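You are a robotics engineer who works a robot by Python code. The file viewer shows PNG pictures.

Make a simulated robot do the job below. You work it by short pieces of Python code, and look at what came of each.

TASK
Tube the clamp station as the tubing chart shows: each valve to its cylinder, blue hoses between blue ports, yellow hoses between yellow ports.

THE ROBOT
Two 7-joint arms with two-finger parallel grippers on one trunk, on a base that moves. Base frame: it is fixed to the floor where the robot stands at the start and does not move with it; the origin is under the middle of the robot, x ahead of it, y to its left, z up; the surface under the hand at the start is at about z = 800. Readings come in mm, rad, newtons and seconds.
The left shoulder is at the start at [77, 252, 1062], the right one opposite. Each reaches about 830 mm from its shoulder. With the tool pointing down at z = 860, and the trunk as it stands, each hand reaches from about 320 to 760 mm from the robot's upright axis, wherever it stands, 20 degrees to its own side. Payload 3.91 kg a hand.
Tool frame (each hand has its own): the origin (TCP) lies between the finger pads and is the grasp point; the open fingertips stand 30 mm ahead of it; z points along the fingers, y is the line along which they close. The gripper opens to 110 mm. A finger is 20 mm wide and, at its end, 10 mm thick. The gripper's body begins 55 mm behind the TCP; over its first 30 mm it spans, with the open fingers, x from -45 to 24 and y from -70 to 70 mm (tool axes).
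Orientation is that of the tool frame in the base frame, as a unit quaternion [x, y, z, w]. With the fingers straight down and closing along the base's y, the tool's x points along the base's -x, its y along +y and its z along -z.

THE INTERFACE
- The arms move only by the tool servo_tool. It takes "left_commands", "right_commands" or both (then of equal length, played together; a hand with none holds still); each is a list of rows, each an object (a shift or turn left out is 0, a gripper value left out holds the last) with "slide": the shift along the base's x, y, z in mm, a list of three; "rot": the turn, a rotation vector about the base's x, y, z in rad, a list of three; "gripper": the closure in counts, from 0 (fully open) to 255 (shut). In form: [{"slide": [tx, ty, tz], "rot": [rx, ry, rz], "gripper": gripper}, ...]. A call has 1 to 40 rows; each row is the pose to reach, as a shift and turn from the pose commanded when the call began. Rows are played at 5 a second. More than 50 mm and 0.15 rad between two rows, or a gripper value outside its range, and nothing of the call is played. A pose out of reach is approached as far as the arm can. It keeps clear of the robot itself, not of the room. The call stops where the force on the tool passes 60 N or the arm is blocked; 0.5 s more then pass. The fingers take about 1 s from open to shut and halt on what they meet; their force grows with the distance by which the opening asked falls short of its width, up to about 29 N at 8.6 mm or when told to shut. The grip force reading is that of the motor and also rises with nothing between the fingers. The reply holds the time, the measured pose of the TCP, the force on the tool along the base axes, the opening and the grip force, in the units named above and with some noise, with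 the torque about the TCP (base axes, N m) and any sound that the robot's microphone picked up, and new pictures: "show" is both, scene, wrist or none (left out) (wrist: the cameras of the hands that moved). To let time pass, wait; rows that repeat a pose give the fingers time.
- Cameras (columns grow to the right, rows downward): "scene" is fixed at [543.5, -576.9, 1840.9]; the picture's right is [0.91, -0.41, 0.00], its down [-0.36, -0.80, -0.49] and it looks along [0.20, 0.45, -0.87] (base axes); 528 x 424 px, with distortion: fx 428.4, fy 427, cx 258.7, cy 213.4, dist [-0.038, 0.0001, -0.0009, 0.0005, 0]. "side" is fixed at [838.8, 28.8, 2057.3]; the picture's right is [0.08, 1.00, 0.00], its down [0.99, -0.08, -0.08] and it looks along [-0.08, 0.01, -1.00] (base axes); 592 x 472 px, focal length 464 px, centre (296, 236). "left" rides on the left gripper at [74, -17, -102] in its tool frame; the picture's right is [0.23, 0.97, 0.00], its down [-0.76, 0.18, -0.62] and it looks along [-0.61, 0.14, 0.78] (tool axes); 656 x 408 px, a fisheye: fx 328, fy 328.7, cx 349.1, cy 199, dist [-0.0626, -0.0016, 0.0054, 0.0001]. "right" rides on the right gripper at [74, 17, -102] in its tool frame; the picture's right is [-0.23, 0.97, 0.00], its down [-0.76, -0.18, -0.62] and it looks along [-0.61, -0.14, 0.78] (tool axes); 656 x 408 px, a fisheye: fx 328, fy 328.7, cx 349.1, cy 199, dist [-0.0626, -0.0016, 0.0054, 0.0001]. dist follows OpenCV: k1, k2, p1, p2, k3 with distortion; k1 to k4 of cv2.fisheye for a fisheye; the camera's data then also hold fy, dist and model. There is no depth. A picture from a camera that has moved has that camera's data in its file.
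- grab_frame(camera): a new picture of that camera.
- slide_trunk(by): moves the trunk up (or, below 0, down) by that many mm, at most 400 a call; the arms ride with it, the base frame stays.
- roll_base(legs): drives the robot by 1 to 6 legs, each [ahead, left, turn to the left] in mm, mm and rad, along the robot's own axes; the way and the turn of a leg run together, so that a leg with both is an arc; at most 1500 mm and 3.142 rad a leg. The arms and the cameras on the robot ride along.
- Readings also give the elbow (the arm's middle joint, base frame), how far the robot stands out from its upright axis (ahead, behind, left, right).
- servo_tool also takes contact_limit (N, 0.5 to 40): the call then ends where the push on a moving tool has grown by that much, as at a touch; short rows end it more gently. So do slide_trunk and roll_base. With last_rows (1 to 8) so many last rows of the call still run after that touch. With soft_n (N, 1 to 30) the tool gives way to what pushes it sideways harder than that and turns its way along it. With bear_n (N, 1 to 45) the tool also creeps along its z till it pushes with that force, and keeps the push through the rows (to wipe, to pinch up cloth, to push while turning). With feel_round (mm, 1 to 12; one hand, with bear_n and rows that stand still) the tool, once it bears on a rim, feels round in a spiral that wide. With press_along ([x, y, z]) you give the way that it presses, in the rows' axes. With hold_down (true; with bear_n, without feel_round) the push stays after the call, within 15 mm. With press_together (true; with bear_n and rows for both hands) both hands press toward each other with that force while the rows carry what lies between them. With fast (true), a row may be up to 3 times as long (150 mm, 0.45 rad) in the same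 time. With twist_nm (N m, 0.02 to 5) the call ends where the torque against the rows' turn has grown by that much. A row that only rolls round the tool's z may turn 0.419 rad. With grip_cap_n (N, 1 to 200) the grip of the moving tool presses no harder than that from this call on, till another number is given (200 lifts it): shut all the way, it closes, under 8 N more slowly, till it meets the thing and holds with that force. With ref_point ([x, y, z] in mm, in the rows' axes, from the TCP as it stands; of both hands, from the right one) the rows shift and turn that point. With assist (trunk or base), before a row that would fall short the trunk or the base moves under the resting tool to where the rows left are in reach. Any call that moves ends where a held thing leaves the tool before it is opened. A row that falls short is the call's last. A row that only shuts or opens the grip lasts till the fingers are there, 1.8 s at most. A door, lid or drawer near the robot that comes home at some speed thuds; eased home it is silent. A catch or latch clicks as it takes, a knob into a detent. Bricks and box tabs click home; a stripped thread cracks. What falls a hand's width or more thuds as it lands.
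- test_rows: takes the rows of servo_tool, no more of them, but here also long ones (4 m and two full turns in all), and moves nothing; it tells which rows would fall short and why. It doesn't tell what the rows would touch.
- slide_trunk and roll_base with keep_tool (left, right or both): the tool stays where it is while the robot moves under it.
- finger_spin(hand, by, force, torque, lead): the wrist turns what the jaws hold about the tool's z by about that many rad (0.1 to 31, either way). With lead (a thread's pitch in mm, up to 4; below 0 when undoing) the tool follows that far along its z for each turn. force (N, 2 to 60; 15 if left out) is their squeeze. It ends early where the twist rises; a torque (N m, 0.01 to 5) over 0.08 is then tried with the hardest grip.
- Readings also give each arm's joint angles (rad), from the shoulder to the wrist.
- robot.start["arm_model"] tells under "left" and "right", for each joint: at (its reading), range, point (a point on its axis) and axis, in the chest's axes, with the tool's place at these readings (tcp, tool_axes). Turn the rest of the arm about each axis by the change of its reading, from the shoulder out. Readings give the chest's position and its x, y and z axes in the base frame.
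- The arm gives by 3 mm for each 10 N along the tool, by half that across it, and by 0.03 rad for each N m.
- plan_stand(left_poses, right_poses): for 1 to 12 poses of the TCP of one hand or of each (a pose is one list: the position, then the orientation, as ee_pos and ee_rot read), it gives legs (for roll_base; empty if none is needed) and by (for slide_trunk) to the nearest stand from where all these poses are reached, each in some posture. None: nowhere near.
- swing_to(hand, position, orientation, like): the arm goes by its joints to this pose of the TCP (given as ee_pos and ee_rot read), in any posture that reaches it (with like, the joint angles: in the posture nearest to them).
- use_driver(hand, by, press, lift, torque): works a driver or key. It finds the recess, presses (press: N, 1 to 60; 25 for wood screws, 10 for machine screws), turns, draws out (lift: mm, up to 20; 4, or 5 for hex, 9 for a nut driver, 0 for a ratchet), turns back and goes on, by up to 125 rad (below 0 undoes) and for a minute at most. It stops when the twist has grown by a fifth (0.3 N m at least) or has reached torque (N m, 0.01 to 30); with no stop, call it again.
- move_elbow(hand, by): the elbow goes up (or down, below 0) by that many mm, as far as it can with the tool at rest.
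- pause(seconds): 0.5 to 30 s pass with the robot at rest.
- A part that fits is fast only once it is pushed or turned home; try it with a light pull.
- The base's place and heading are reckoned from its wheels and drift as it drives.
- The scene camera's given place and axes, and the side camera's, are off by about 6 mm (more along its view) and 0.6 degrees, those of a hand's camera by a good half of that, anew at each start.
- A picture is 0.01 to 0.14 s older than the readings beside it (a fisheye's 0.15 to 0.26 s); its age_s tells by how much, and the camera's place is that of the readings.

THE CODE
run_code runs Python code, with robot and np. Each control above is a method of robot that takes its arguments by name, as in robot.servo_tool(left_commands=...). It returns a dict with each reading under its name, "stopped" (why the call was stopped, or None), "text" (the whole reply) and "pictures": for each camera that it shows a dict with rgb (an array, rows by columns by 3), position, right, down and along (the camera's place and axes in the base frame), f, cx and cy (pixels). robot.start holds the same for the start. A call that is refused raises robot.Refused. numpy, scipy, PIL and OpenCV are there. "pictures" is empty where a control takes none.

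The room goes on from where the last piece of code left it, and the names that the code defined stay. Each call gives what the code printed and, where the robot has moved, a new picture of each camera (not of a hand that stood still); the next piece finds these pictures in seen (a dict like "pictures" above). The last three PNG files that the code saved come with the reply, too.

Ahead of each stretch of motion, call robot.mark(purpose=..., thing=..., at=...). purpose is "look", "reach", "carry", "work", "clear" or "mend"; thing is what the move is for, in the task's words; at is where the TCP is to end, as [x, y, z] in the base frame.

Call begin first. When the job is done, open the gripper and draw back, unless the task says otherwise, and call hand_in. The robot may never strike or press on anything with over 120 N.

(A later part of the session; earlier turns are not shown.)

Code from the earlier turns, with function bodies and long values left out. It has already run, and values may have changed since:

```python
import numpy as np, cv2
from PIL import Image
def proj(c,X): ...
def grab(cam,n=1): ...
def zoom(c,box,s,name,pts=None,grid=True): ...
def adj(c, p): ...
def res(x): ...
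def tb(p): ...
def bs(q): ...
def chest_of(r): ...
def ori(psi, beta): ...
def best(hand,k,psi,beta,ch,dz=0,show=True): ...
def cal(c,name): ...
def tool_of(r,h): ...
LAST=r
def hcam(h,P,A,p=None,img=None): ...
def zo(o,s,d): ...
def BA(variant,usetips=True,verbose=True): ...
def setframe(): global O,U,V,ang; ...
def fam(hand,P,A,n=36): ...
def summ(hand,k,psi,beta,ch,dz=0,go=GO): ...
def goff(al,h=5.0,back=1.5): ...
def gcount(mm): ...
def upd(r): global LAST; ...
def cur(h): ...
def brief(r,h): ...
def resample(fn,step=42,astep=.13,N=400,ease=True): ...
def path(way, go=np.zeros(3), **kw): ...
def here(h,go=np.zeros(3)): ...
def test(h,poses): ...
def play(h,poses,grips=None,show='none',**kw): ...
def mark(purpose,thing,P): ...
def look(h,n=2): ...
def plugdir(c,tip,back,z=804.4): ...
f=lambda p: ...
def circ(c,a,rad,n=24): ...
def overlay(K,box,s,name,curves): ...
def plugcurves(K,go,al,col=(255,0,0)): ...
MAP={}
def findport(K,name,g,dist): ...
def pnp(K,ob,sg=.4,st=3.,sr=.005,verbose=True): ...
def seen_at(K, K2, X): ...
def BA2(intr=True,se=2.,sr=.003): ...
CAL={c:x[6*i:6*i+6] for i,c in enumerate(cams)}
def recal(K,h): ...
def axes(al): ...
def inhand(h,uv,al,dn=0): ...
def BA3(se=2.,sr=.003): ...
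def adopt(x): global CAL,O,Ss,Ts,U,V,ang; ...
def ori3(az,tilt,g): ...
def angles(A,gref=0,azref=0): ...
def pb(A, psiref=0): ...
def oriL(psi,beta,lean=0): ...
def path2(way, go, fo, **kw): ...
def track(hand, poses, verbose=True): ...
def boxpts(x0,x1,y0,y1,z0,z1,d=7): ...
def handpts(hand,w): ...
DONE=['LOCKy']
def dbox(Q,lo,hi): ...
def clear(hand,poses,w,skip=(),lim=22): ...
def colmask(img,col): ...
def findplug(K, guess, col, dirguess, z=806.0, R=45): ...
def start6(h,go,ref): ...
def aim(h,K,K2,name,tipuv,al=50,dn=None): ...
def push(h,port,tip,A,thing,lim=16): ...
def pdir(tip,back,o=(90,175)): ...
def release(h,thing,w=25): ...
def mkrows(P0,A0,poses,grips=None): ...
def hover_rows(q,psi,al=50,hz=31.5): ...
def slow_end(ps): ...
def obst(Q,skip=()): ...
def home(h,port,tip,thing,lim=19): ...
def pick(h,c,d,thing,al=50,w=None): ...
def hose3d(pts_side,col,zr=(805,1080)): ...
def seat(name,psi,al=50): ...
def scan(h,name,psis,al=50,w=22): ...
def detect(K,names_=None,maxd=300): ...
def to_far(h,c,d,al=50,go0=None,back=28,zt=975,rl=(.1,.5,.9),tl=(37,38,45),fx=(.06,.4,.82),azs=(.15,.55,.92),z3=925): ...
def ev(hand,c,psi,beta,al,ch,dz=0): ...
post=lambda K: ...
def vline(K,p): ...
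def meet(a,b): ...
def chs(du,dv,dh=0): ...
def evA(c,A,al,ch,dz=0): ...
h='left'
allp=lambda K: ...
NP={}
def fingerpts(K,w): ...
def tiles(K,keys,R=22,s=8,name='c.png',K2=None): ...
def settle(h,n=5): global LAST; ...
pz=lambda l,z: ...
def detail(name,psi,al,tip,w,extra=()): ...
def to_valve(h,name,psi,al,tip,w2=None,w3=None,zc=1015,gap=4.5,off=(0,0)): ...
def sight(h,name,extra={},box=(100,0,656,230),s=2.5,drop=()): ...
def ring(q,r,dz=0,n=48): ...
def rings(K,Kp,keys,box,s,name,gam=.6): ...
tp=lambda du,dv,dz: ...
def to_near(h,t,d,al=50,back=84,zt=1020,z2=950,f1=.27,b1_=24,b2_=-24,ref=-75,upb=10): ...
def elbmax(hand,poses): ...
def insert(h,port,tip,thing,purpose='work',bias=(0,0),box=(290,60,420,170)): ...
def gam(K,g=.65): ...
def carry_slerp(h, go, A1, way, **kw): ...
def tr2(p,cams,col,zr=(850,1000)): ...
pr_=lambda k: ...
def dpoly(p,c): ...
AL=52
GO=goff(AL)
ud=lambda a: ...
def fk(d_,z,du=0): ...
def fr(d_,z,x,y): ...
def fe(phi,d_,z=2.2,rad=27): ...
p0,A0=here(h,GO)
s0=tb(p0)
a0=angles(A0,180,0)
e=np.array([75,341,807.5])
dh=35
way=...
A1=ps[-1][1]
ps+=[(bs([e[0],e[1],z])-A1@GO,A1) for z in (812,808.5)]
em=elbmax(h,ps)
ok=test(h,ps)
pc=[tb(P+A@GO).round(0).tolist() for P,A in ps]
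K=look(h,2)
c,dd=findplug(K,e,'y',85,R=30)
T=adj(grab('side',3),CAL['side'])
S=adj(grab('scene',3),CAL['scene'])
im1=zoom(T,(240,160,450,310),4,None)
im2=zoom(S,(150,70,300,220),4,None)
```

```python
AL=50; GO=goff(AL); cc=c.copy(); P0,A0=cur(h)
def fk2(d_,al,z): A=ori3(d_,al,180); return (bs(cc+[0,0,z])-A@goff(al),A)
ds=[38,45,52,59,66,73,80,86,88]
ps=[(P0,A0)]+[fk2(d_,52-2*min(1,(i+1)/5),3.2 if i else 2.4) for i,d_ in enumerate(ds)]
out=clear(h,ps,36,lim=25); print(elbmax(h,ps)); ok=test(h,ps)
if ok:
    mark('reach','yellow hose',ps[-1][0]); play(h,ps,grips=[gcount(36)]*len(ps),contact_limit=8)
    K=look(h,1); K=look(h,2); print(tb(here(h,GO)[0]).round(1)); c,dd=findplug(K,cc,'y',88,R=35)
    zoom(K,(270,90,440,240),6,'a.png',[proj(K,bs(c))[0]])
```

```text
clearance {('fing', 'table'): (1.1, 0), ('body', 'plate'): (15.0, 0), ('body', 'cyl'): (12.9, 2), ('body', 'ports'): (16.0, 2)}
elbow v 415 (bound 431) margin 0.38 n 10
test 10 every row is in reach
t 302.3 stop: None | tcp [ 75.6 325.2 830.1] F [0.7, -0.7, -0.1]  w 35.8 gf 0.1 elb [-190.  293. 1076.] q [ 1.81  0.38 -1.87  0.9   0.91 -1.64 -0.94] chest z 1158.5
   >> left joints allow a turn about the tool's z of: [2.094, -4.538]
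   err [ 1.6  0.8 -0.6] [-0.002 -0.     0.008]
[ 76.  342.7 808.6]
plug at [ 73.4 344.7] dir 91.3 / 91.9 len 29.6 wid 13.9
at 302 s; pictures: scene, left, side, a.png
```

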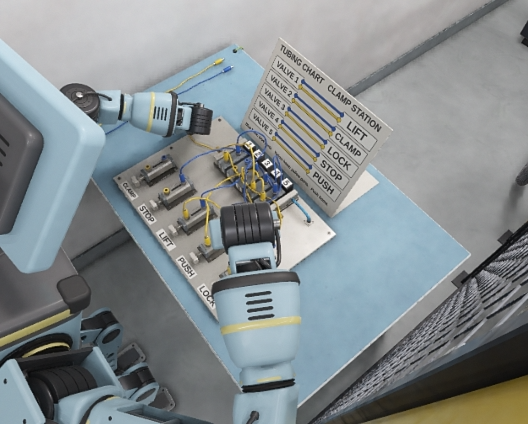

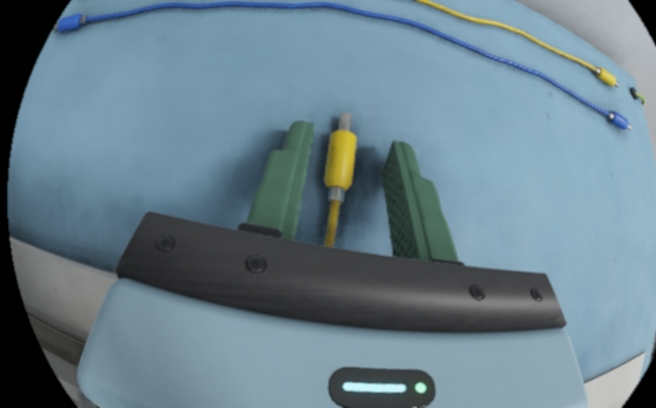

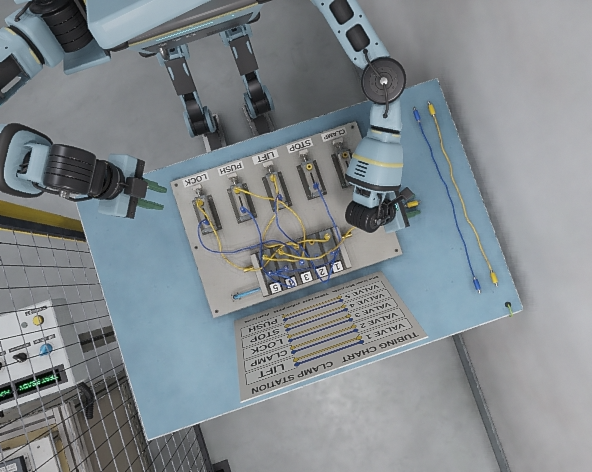

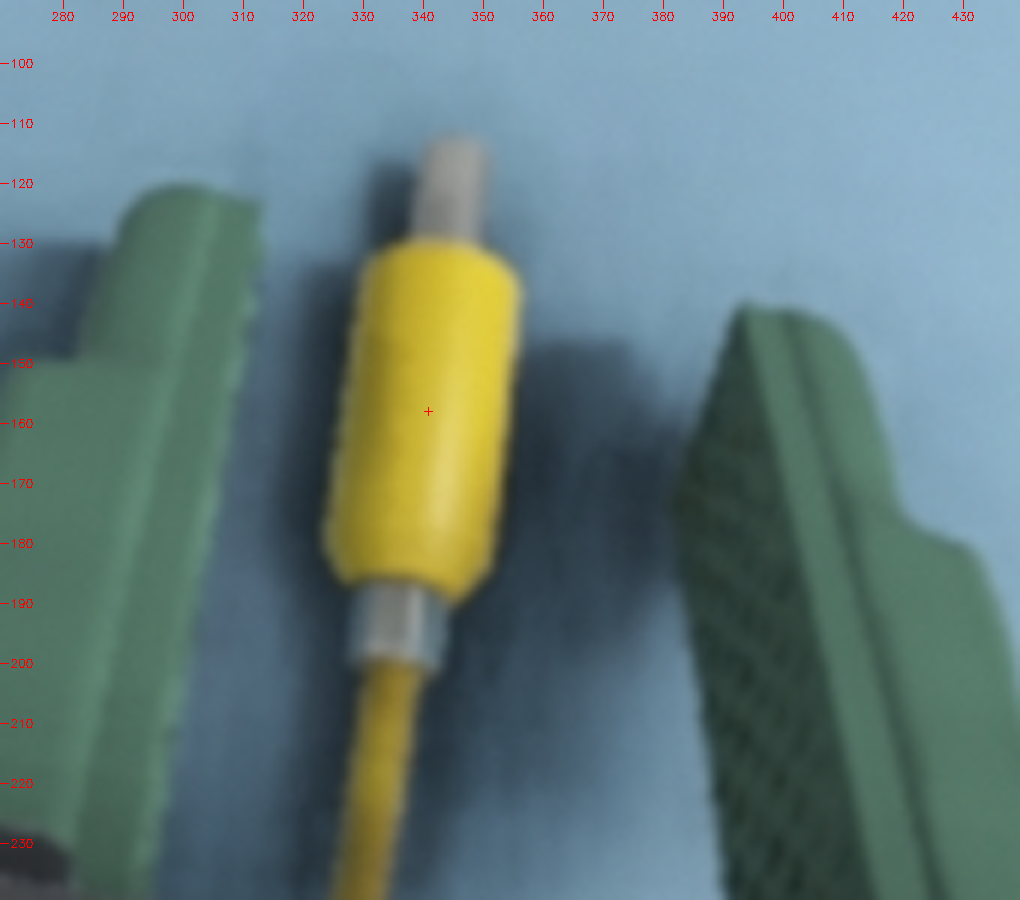

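```python
A=ori3(91,AL,180); ps=[(bs(c+[0,0,z])-A@GO,A) for z in (2.5,1,-1,-3,-5,-4.5)]
rows=mkrows(*cur(h),ps); rows.append(dict(rows[-1],gripper=255))
mark('reach','yellow hose',ps[2][0])
r=upd(robot.servo_tool(left_commands=rows,contact_limit=3,last_rows=2)); brief(r,h)
K=look(h,1); K=look(h,3); print('grasp at',tb(here(h,GO)[0]).round(1)); overlay(K,(300,90,400,220),7,'a.png',plugcurves(K,GO,AL))
tip=inhand(h,(353.8,113.0),50,-0.6)
for psi in (-100,-90,-80,-70,-60):
    A_=ori(psi,40); print(psi,detail('STOPy',psi,50,tip,22),evA(np.array(MAP['STOPy'])+[0,0,30],A_,50,chest_of(LAST)))
```

```text
t 304.6 stop: None | tcp [ 71.4 325.3 828.1] F [0.2, 0.7, 0.6]  w 11.3 gf 28.7 elb [-188.  289. 1072.] q [ 1.8   0.37 -1.86  0.87  0.91 -1.66 -0.92] chest z 1158.5
   >> left joints allow a turn about the tool's z of: [2.094, -4.363]
   >> a touch in row 5; it went on from row 6
grasp at [ 71.3 343.  806.7]
-100 {'f:STOPb': 18.5} 0.67/309-453
-90 {} 0.57/295-465
-80 {} 0.47/275-473
-70 {} 0.38/271-479
-60 {} 0.29/264-481
at 305 s; pictures: scene, left, side, a.png
```

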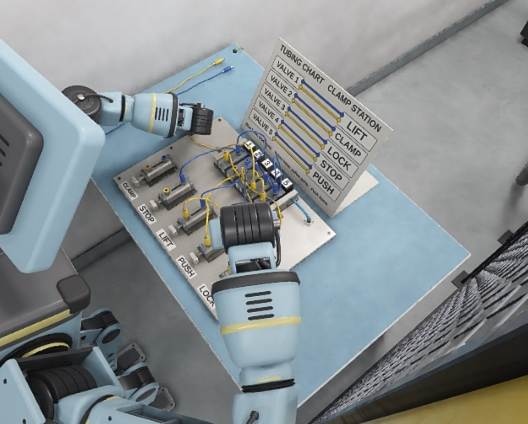

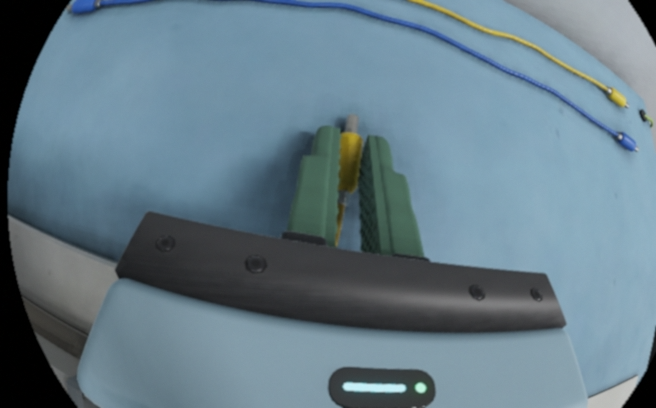

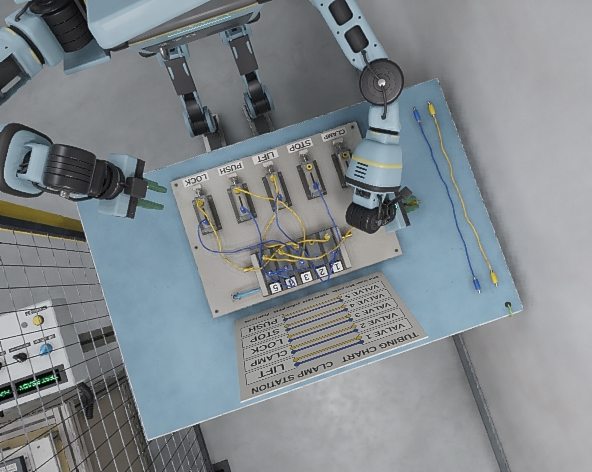

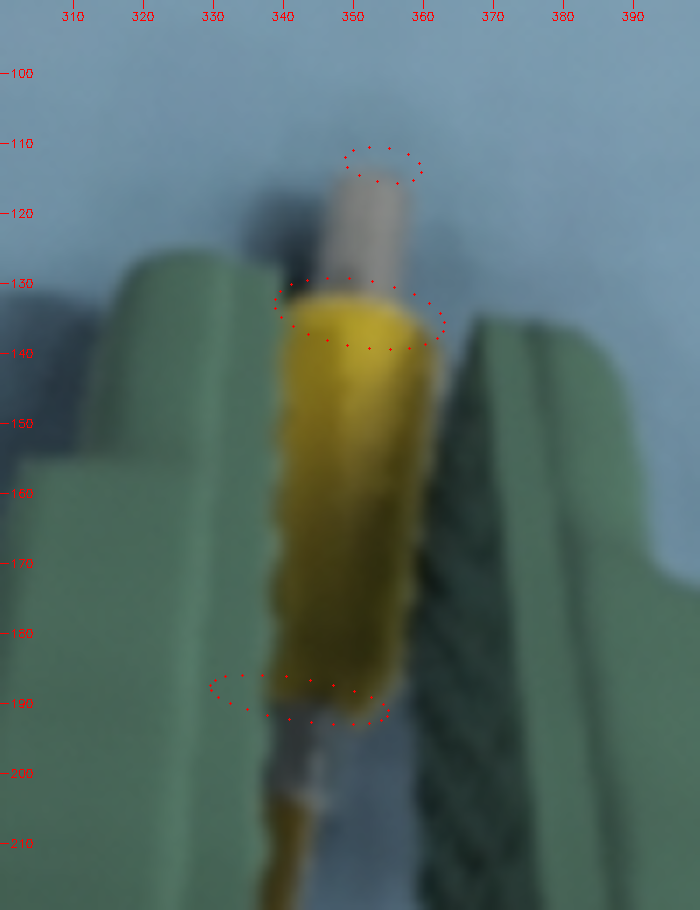

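```python
ALE=53; DNE=-1.2; tip=inhand(h,(352.8,116.8),50,DNE); a_,n_=axes(ALE); GOe=tip-a_*25.5
psi=-92; A1=ori(psi,90-ALE); q=np.array(MAP['STOPy']); t0=tb(here(h,GOe)[0]); zh=q[2]+25.5+5
ps=slow_end(carry_slerp(h,GOe,A1,[[t0[0],t0[1]-2,838,.01],[50,295,945,.2],[-15,195,1040,.55],[-92,108,1005,.95],[q[0],q[1],zh+35,1],[q[0],q[1],zh,1]]))
em=elbmax(h,ps); print(em); clear(h,ps,12,skip=['STOPy']); ok=test(h,ps)
print([tb(P+A@GOe).round(0).tolist() for P,A in ps])
if ok and float(em.split()[2])<482:
    mark('carry','yellow hose',ps[-1][0]); play(h,ps)
    K,K2,ob=sight(h,'STOPy'); zoom(gam(K),(280,40,440,190),7,'a.png')
    T=adj(grab('side',3),CAL['side']); S=adj(grab('scene',3),CAL['scene'])
    im1=zoom(T,(240,150,380,300),5,None); im2=zoom(S,(140,90,300,240),5,None); Image.fromarray(np.hstack([im1,im2])).save('c.png')
```

```text
elbow v 463 (bound 463) margin 0.14 n 18
clearance {}
test 18 every row is in reach
[[71.0, 341.0, 829.0], [69.0, 334.0, 867.0], [62.0, 319.0, 903.0], [53.0, 300.0, 936.0], [41.0, 279.0, 968.0], [27.0, 255.0, 998.0], [11.0, 231.0, 1022.0], [-5.0, 208.0, 1037.0], [-21.0, 187.0, 1040.0], [-36.0, 169.0, 1038.0], [-52.0, 150.0, 1033.0], [-67.0, 133.0, 1027.0], [-83.0, 117.0, 1016.0], [-96.0, 105.0, 989.0], [-101.0, 101.0, 951.0], [-102.0, 100.0, 911.0], [-102.0, 100.0, 898.0], [-102.0, 100.0, 893.0]]
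t 308.6 stop: None | tcp [-100.3  121.2  909.4] F [0.1, -0.9, -0.3]  w 11.2 gf 28.9 elb [-307.  459. 1087.] q [ 1.69  1.   -1.43  1.94  1.83 -1.03 -0.84] chest z 1157.1
   >> left joints allow a turn about the tool's z of: [2.094, -4.363]
   err [ 0.5  0.9 -1.4] [-0.002  0.007  0.   ]
settled by [ 0.3  -1.4  -0.65] [ 0.0011 -0.0025 -0.0007] sd [0. 0. 0.]
settled by [0. 0. 0.] [0. 0. 0.] sd [0. 0. 0.]
at 309 s; pictures: scene, left, side, b.png, a.png, c.png
```

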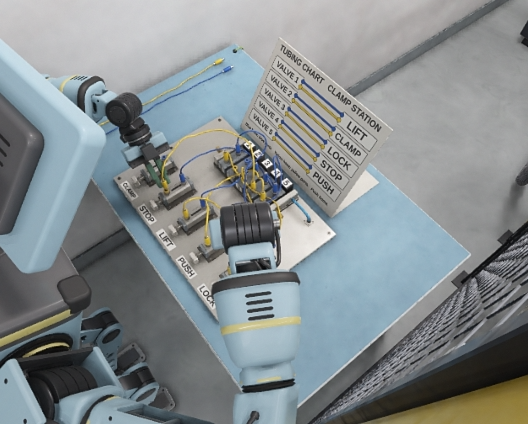

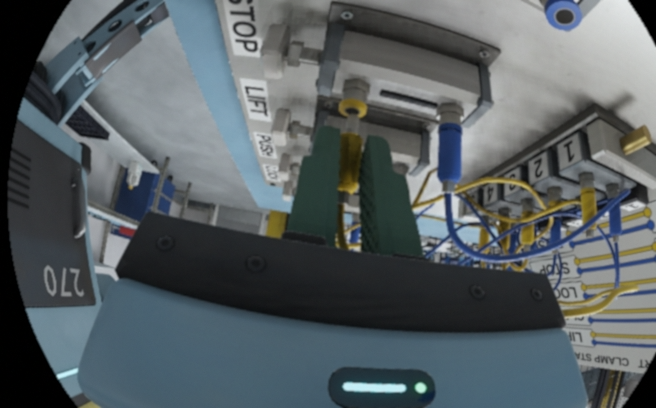

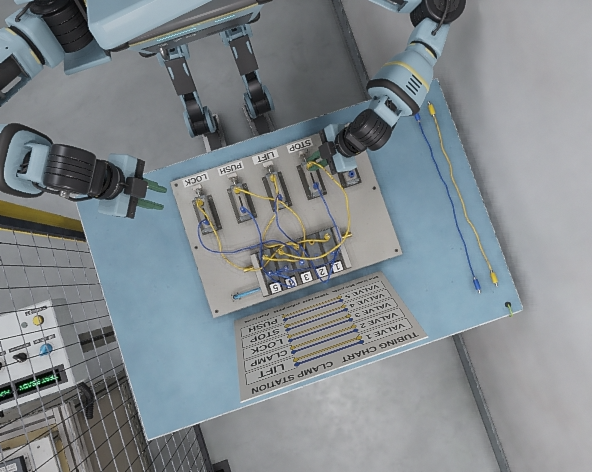

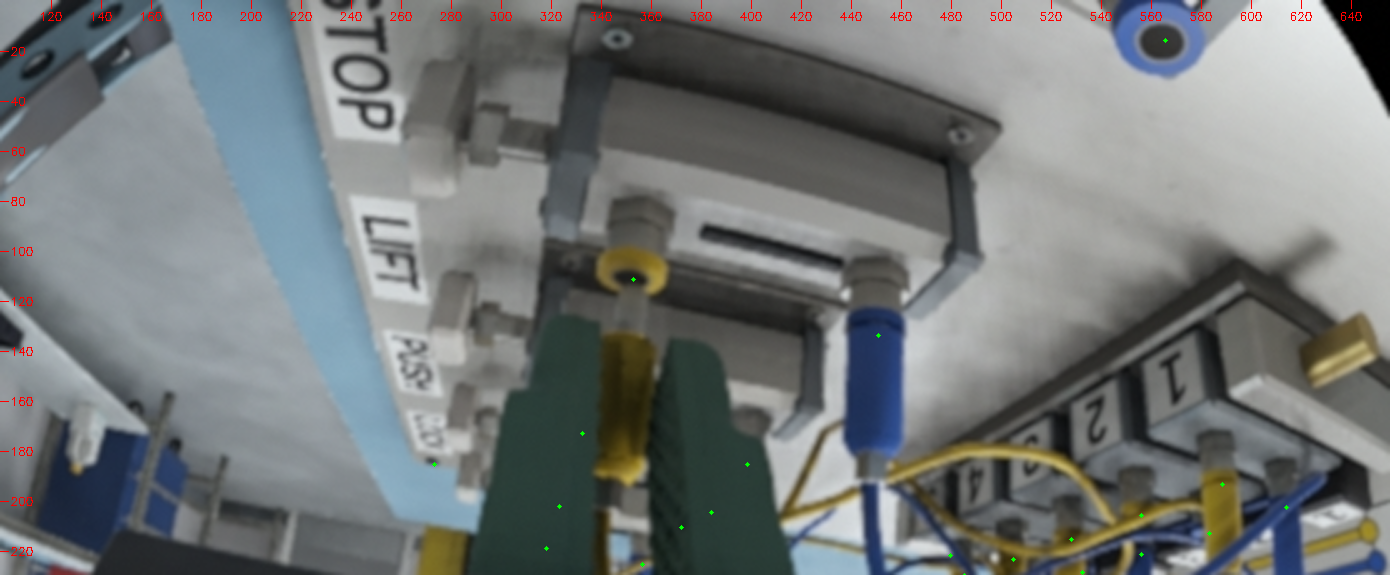

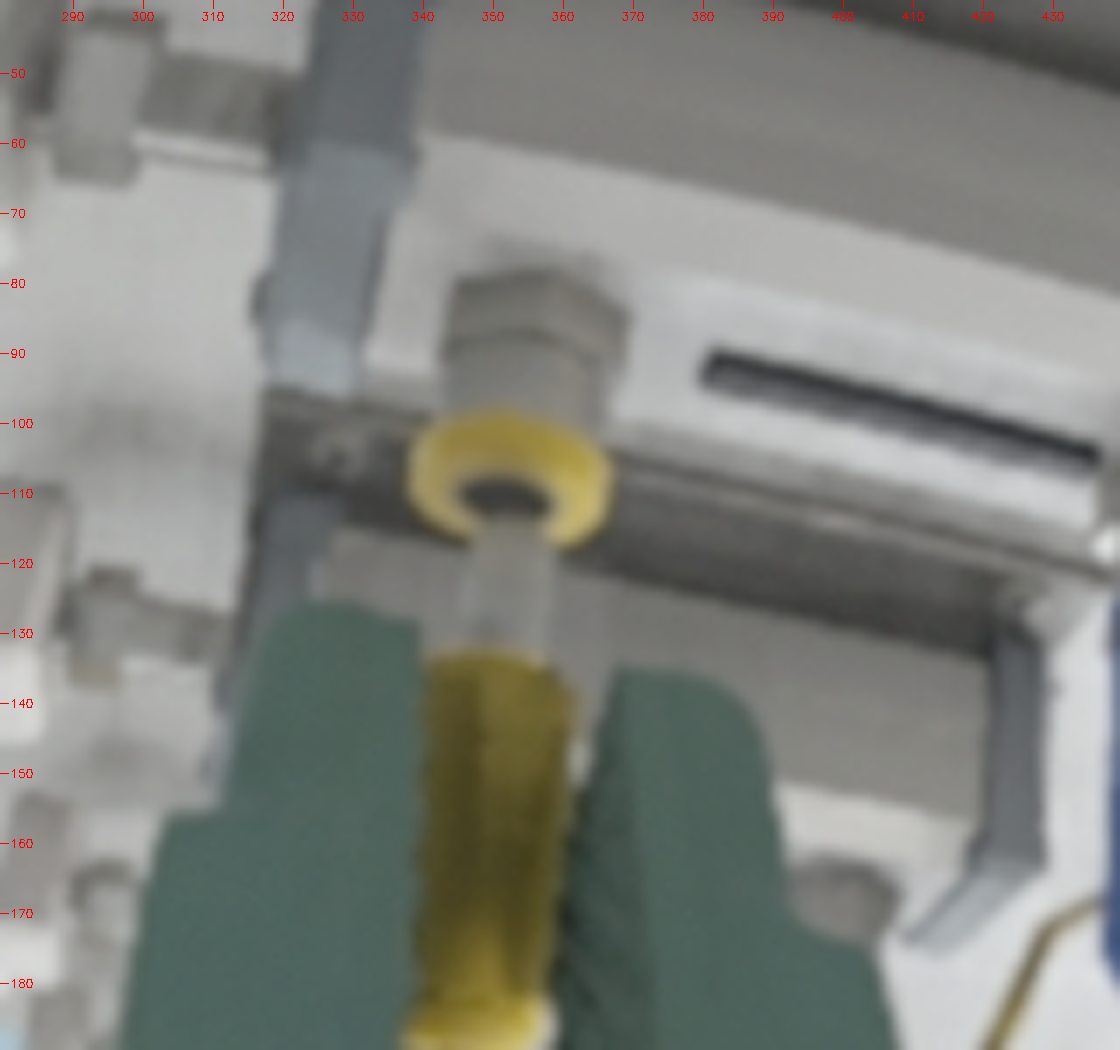

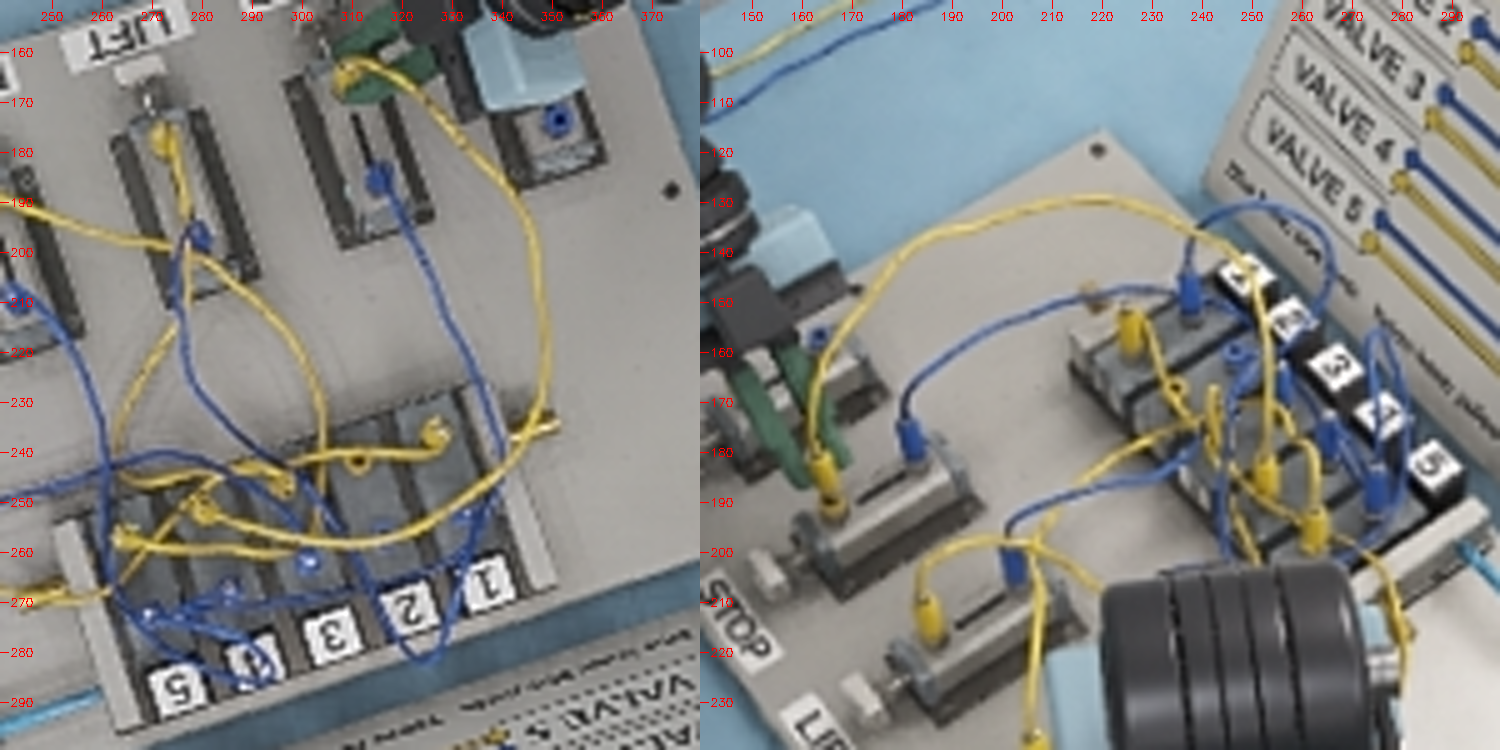

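```python
ob={'STOPy':(352.0,110.7),'CLAMPb':(564.3,16.0),'STOPb':(449.8,133.5),'1y':(587.3,193.0),'snr':(272.3,184.2)}
K2=pnp(K,ob,sg=.5); port,tip=aim(h,K,K2,'STOPy',(352.8,116.6),50,dn=DNE)
snap,K=insert(h,port,tip,'yellow hose',box=(290,70,420,190))
if snap: DONE.append('STOPy')
```

```text
pnp shift [ 0.03  0.52 -0.06] rot [-0.0029  0.0023 -0.0004] {'STOPy': [0.0, 0.1], 'CLAMPb': [0.0, -0.0], 'STOPb': [-0.0, -0.1], '1y': [-0.0, 0.1], 'snr': [0.1, 0.1]}
tip in tool [ 9.64 -0.33 46.78] tip - port [ 0.88 -0.29  3.14]
t 310.7 stop: None | tcp [-102.3  120.3  900.6] F [-2.3, -0.6, 7.5]  w 11.2 gf 29.2 elb [-310.  459. 1088.] q [ 1.68  1.   -1.45  1.92  1.83 -1.01 -0.86] chest z 1159.1
   >> left joints allow a turn about the tool's z of: [2.094, -4.363]
tip - port [-1.05 -0.01 -4.87]
t 312.3 stop: stopped in row 5 (left hand): the force on the tool changed by as much as was asked; the commanded pose now lies on the row's line, as far along as the tool got | tcp [-101.8  121.8  895.5] F [-2.8, 1.7, 3.2]  w 11.2 gf 29.0 elb [-309.  458. 1082.] q [ 1.66  1.   -1.45  1.92  1.82 -1.   -0.87] chest z 1158.8
   >> left joints allow a turn about the tool's z of: [2.094, -4.363]
   >> heard: snap
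   >> stopped in row 5 (left hand): the force on the tool changed by as much as was asked; the commanded pose now lies on the row's line, as far along as the tool got
tip - port [ -0.68   1.5  -10.01]
SNAP True
at 312 s; pictures: scene, left, side, a.png
```

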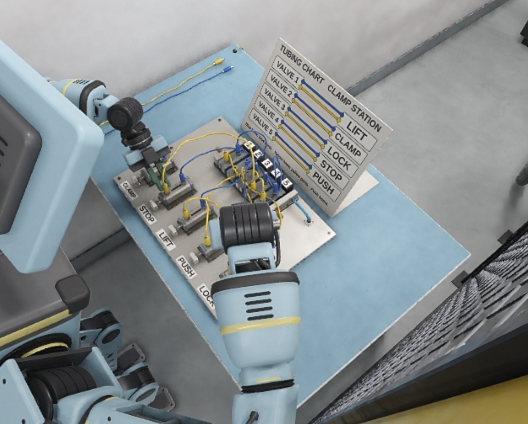

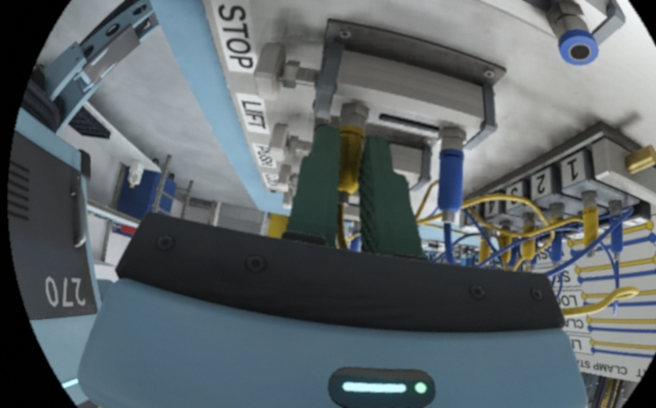

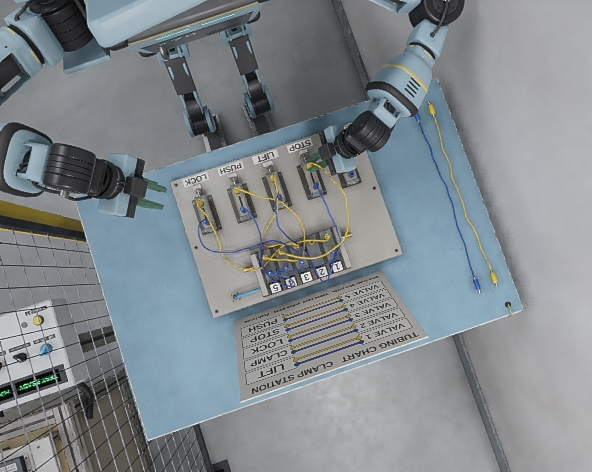

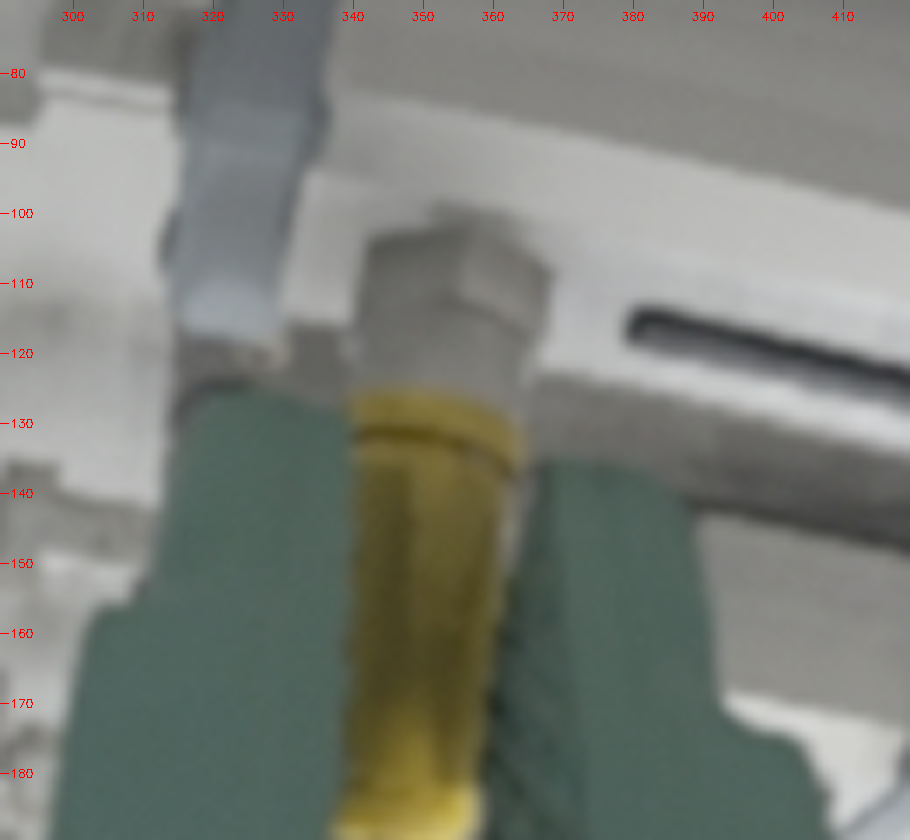

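```python
release(h,'yellow hose',24)
AL=48; GO=goff(AL); t=NP['L4n'][0]+[-1.5,-.5,0]; d=NP['L4n'][1]-180
s0=start6(h,GO,-75); print(np.round(s0,1))
C_={'a':[[-101,125,905,-92,34,0],[-100,175,935,-84,18,0],[-108,260,950,-58,-8,0],[-132,365,915,-20,-34,0]],
    'b':[[-101,125,905,-92,35,0],[-95,175,940,-88,15,0],[-90,255,955,-62,-14,0],[-120,360,920,-22,-37,0]]}
for k,w in C_.items():
    ps=path2([s0]+w+[[t[0]-2,t[1],834,d,-AL,0]],GO,oriL); print(k,elbmax(h,ps)); clear(h,ps,24,skip=['STOPy'],lim=30); test(h,ps)
Af=ori(d,-AL); clear(h,[(bs(t)-Af@GO,Af)],25,lim=60); print(evA(t,Af,AL,chest_of(LAST)))
```

```text
[-102.3  100.   875.1  -92.1   37.2   -0.2]
a elbow v 472 (bound 473) margin 0.11 n 19
clearance {('fing', 'plugs'): (25.5, 0), ('fing', 'table'): (28.6, 18)}
test 19 every row is in reach
b elbow v 467 (bound 472) margin 0.12 n 20
clearance {('fing', 'plugs'): (25.7, 0), ('fing', 'table'): (28.6, 19)}
test 20 every row is in reach
clearance {('fing', 'table'): (0.6, 0), ('body', 'table'): (31.4, 0), ('body', 'wall'): (56.7, 0)}
0.23/409-437
at 313 s; pictures: scene, left, side
```

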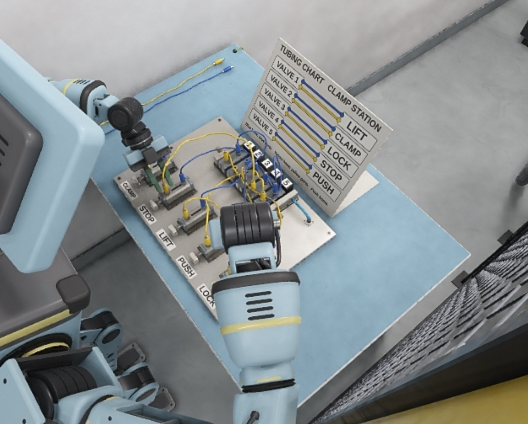

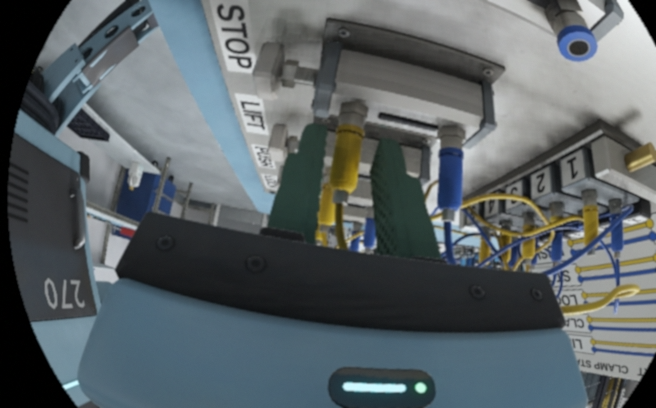

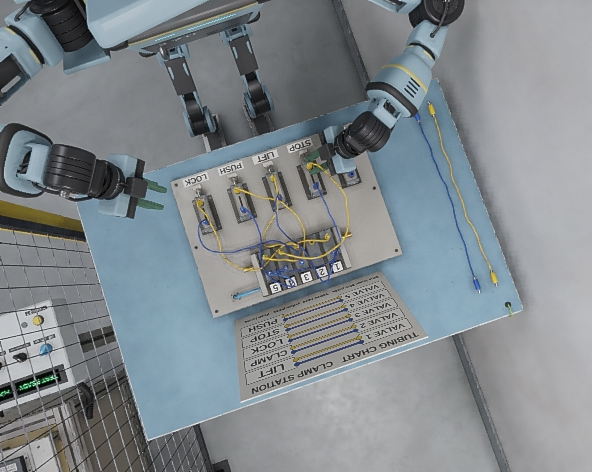

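```python
ps=path2([s0]+C_['a']+[[t[0]-2,t[1],834,d,-AL,0]],GO,oriL)
mark('reach','blue hose',bs(t)-Af@GO); play(h,ps,grips=[gcount(25)]*len(ps))
K=look(h,1); K=look(h,2); c,dd=findplug(K,t,'b',180,R=25)
T=adj(grab('side',4),CAL['side']); S=adj(grab('scene',4),CAL['scene']); KR=look('right',3)
zoom(T,(245,145,385,295),7,'a.png',[proj(T,bs(MAP[k]))[0] for k in ('2b','2y')]); zoom(S,(140,100,300,235),7,'b.png',[proj(S,bs(MAP[k]))[0] for k in ('2b','2y')])
```

```text
t 317.7 stop: None | tcp [-145.4  437.6  857.7] F [-0.2, 0.2, 0.0]  w 24.4 gf 0.1 elb [-280.  444. 1126.] q [ 1.97  0.92 -2.07  1.12  1.88 -1.91  0.11] chest z 1158.9
   >> left joints allow a turn about the tool's z of: [3.142, -2.967]
   err [-1.9 -0.9  1.6] [ 0.005 -0.001  0.002]
plug at [-159.   438.4] dir 179.9 / 180.2 len 28.5 wid 13.3
at 318 s; pictures: scene, left, side, a.png, b.png
```

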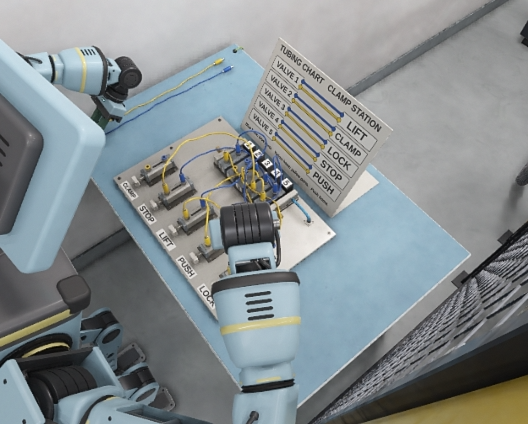

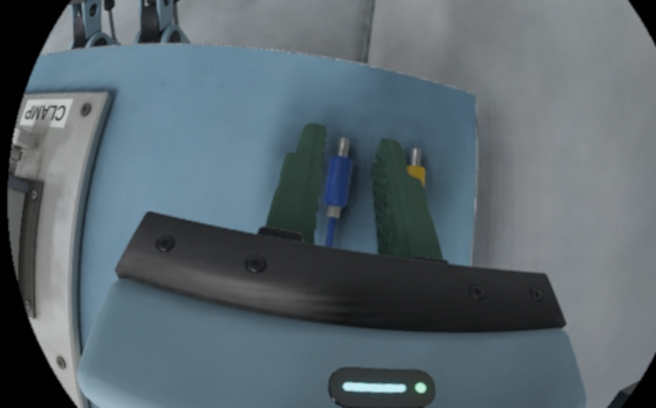

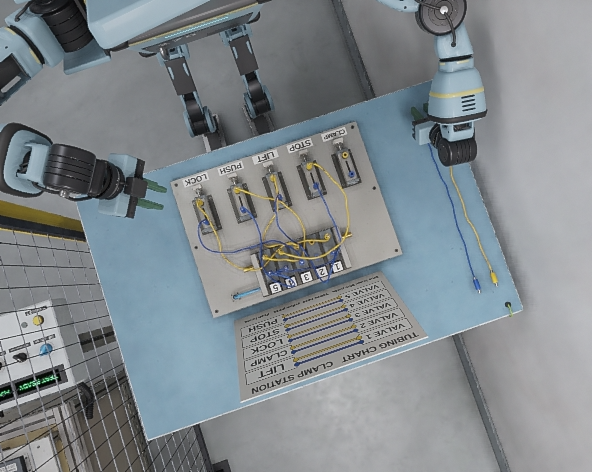

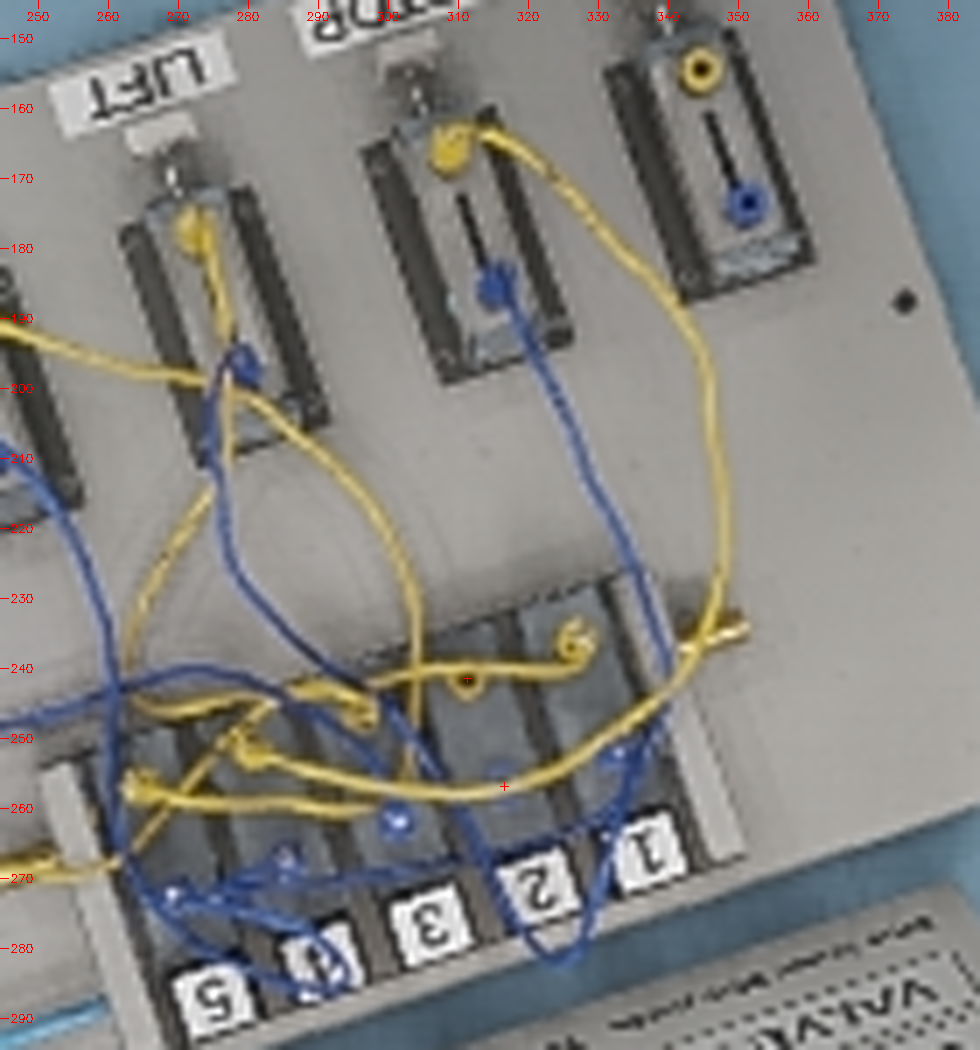

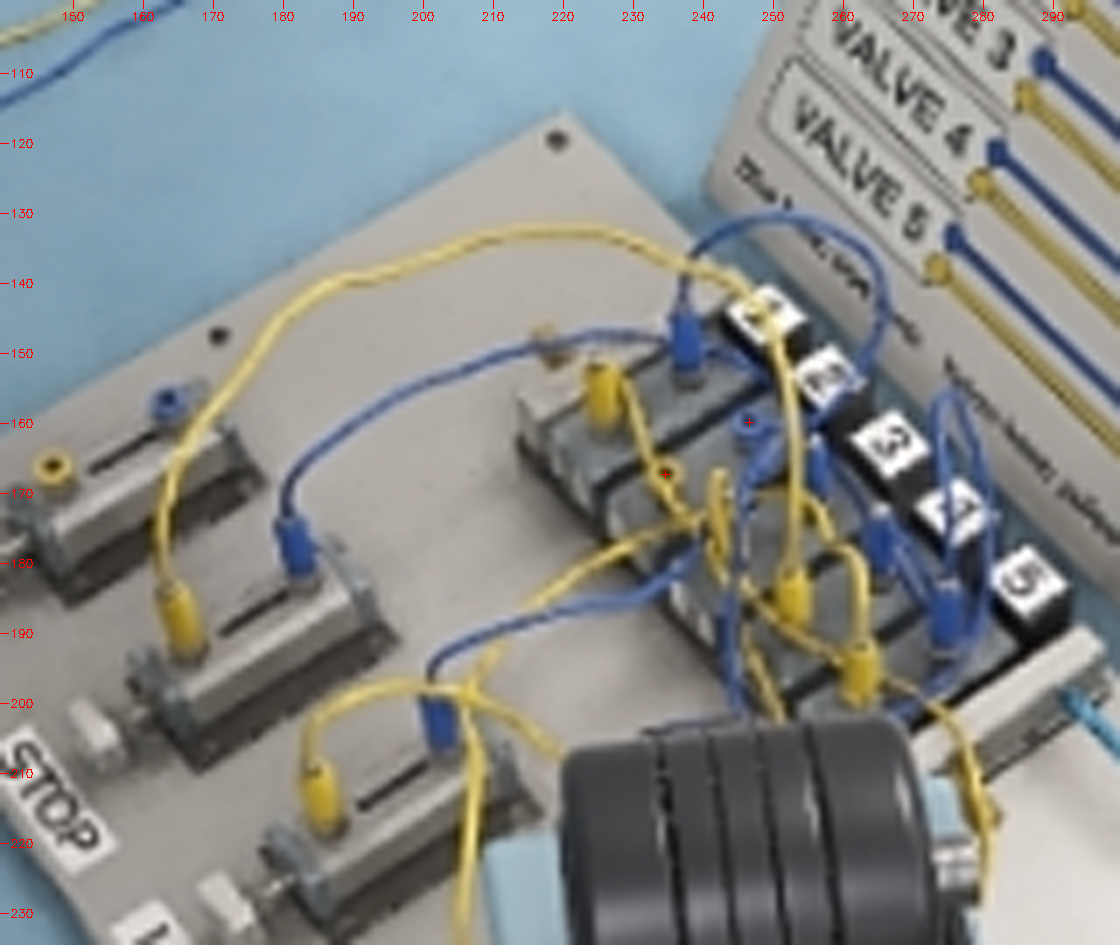

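```python
r=pick(h,c,dd,'blue hose',AL)
s0=start6(h,GO,0); q=np.array(MAP['CLAMPb'])
for psi in (-80,-95,-105):
    way=[s0,[s0[0]+1,s0[1]-1,835,s0[3],-47,0],[-145,395,895,psi*.15,-32,0],[-108,300,945,psi*.55,0,0],[-66,218,945,psi*.92,33,0]]+hover_rows(q,psi,AL,hz=30.5)
    ps=slow_end(path2(way,GO,oriL)); print(psi,elbmax(h,ps)); clear(h,ps,12,skip=['CLAMPb']); test(h,ps)
chn=chest_of(LAST)
for dh in (0,-7):
    ch=chs(0,0,dh); print('---',dh)
    print(' near',evA(NP['L5n'][0],ori(0,-46),46,ch),evA(NP['L5n'][0],ori(0,-36),46,ch,100))
    print(' far',[(c_[:2],d_,evA(c_,ori3(d_,55,180),55,ch)) for c_,d_ in (((275,388,806),25),((260,405,806),20),((245,420,806),15),((225,405,806),30))])
    print(' ports',[(k,psi,evA(np.array(MAP[k])+[0,0,30],ori(psi,42),48,ch)) for k,psi in (('CLAMPy',-108),('CLAMPy',35),('2b',-86),('2y',-86))])
```

```text
t 320.7 stop: None | tcp [-140.   440.2  827.1] F [-0.7, 0.1, 0.3]  w 11.3 gf 28.9 elb [-270.  432. 1104.] q [ 1.88  0.86 -2.05  1.    1.89 -1.88  0.06] chest z 1158.8
   >> left joints allow a turn about the tool's z of: [2.967, -2.967]
   >> a touch in row 9; it went on from row 11
grasp at [-157.1  440.3  805.2]
-80 elbow v 492 (bound 501) margin 0.13 n 20
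clearance {('fing', 'table'): (21.7, 0)}
test 20 every row is in reach
-95 elbow v 489 (bound 498) margin 0.13 n 21
clearance {}
test 21 every row is in reach
-105 elbow v 488 (bound 496) margin 0.13 n 22
clearance {}
test 22 every row is in reach
--- 0
 near 0.23/419-441 0.19/469-484
 far [((275, 388), 25, 'NONE'), ((260, 405), 20, 'NONE'), ((245, 420), 15, '0.31/299-311'), ((225, 405), 30, '0.63/268-332')]
 ports [('CLAMPy', -108, '0.68/388-476'), ('CLAMPy', 35, '0.16/76-419'), ('2b', -86, '0.61/196-264'), ('2y', -86, '0.86/201-325')]
--- -7
 near 0.25/435-457 0.13/483-491
 far [((275, 388), 25, '0.42/257-294'), ((260, 405), 20, '0.62/285-340'), ((245, 420), 15, '0.73/313-370'), ((225, 405), 30, '0.90/283-368')]
 ports [('CLAMPy', -108, '0.71/406-482'), ('CLAMPy', 35, '0.06/166-421'), ('2b', -86, '0.82/201-308'), ('2y', -86, '0.90/204-350')]
at 321 s; pictures: scene, left, side, a.png
```

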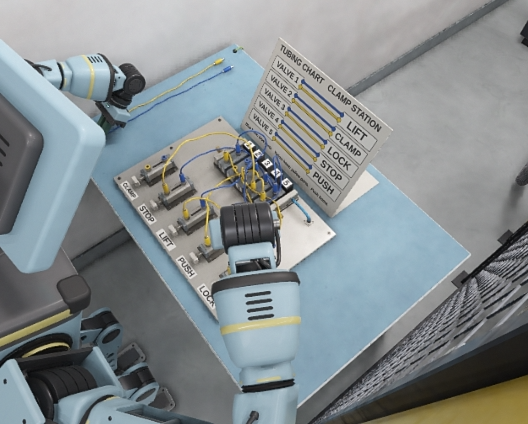

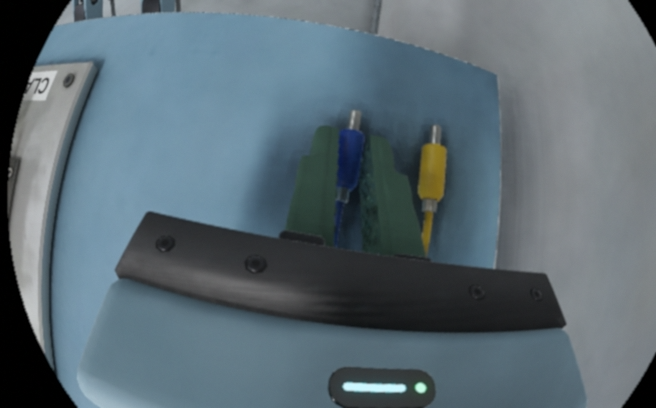

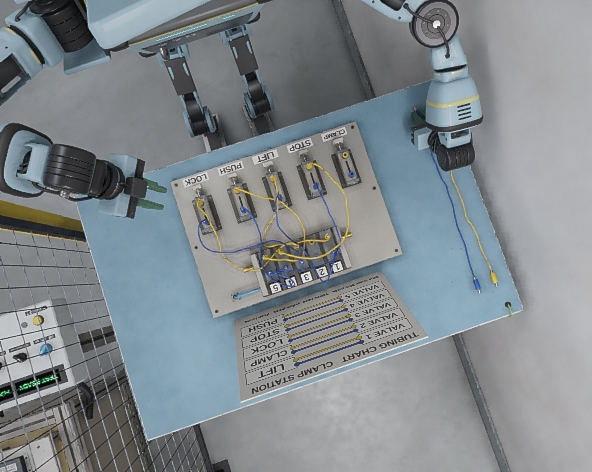

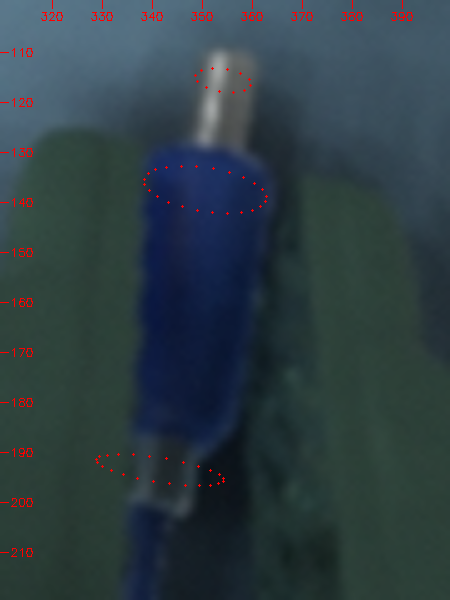

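```python
tip=inhand(h,(354.3,112.3),AL,-0.6); print((tip-GO)@axes(AL)[0])
for psi in (10,20,30):
    way=[s0,[s0[0]+1,s0[1]-2,835,s0[3],-47,0],[-140,380,893,psi*.1,-38,0],[-112,265,950,psi*.45,-16,0],[-88,195,972,psi*.85,16,0],[-60,196,945,psi,37,0]]+hover_rows(q,psi,AL,hz=31.5)
    ps=slow_end(path2(way,GO,oriL)); print(psi,elbmax(h,ps),detail('CLAMPb',psi,AL,tip,24)); clear(h,ps,12,skip=['CLAMPb'],lim=30); test(h,ps)
```

```text
26.099596185130714
10 elbow v 461 (bound 463) margin 0.13 n 17 {}
clearance {('fing', 'table'): (21.9, 0)}
test 17 every row is in reach
20 elbow v 458 (bound 465) margin 0.13 n 17 {}
clearance {('fing', 'table'): (22.1, 0)}
test 17 every row is in reach
30 elbow v 459 (bound 466) margin 0.13 n 18 {}
clearance {('fing', 'table'): (21.1, 0)}
test 18 every row is in reach
at 321 s; pictures: scene, side
```

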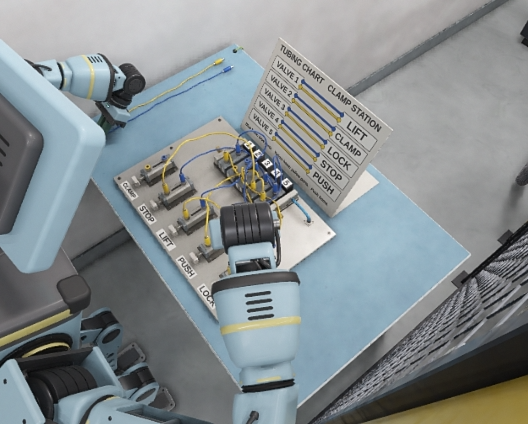

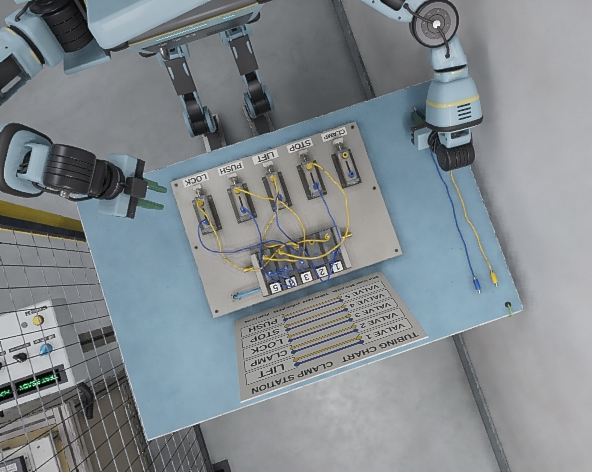

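```python
psi=18
way=[s0,[s0[0]+1,s0[1]-2,835,s0[3],-47,0],[-140,380,893,psi*.1,-38,0],[-112,265,950,psi*.45,-16,0],[-88,195,972,psi*.85,16,0],[-60,196,945,psi,37,0]]+hover_rows(q,psi,AL,hz=31.5)
ps=slow_end(path2(way,GO,oriL)); ok=test(h,ps)
mark('carry','blue hose',ps[-1][0]); play(h,ps)
K,K2,ob=sight(h,'CLAMPb'); zoom(gam(K),(280,40,440,190),7,'a.png')
T=adj(grab('side',3),CAL['side']); zoom(T,(300,130,520,320),5,'c.png')
```

```text
test 17 every row is in reach
t 324.5 stop: None | tcp [-68.7 192.5 913.5] F [0.8, 0.0, -0.5]  w 11.2 gf 29.1 elb [-266.  431. 1165.] q [ 2.11  0.87 -2.04  2.27  0.63 -1.42  1.91] chest z 1161.8
   >> left joints allow a turn about the tool's z of: [5.236, -2.793]
   err [ 0.5 -0.5  2.3] [ 0.001 -0.    -0.001]
settled by [-0.13  0.33  0.4 ] [0.0011 0.0001 0.0012] sd [0. 0. 0.]
settled by [0. 0. 0.] [-0. -0. -0.] sd [0. 0. 0.]
pnp shift [ 0.78 -2.8  -0.57] rot [-0.0025  0.0016 -0.0022] {'CLAMPy': [-0.1, -0.2], 'CLAMPb': [0.1, 0.2]}
at 325 s; pictures: scene, left, side, b.png, a.png, c.png
```

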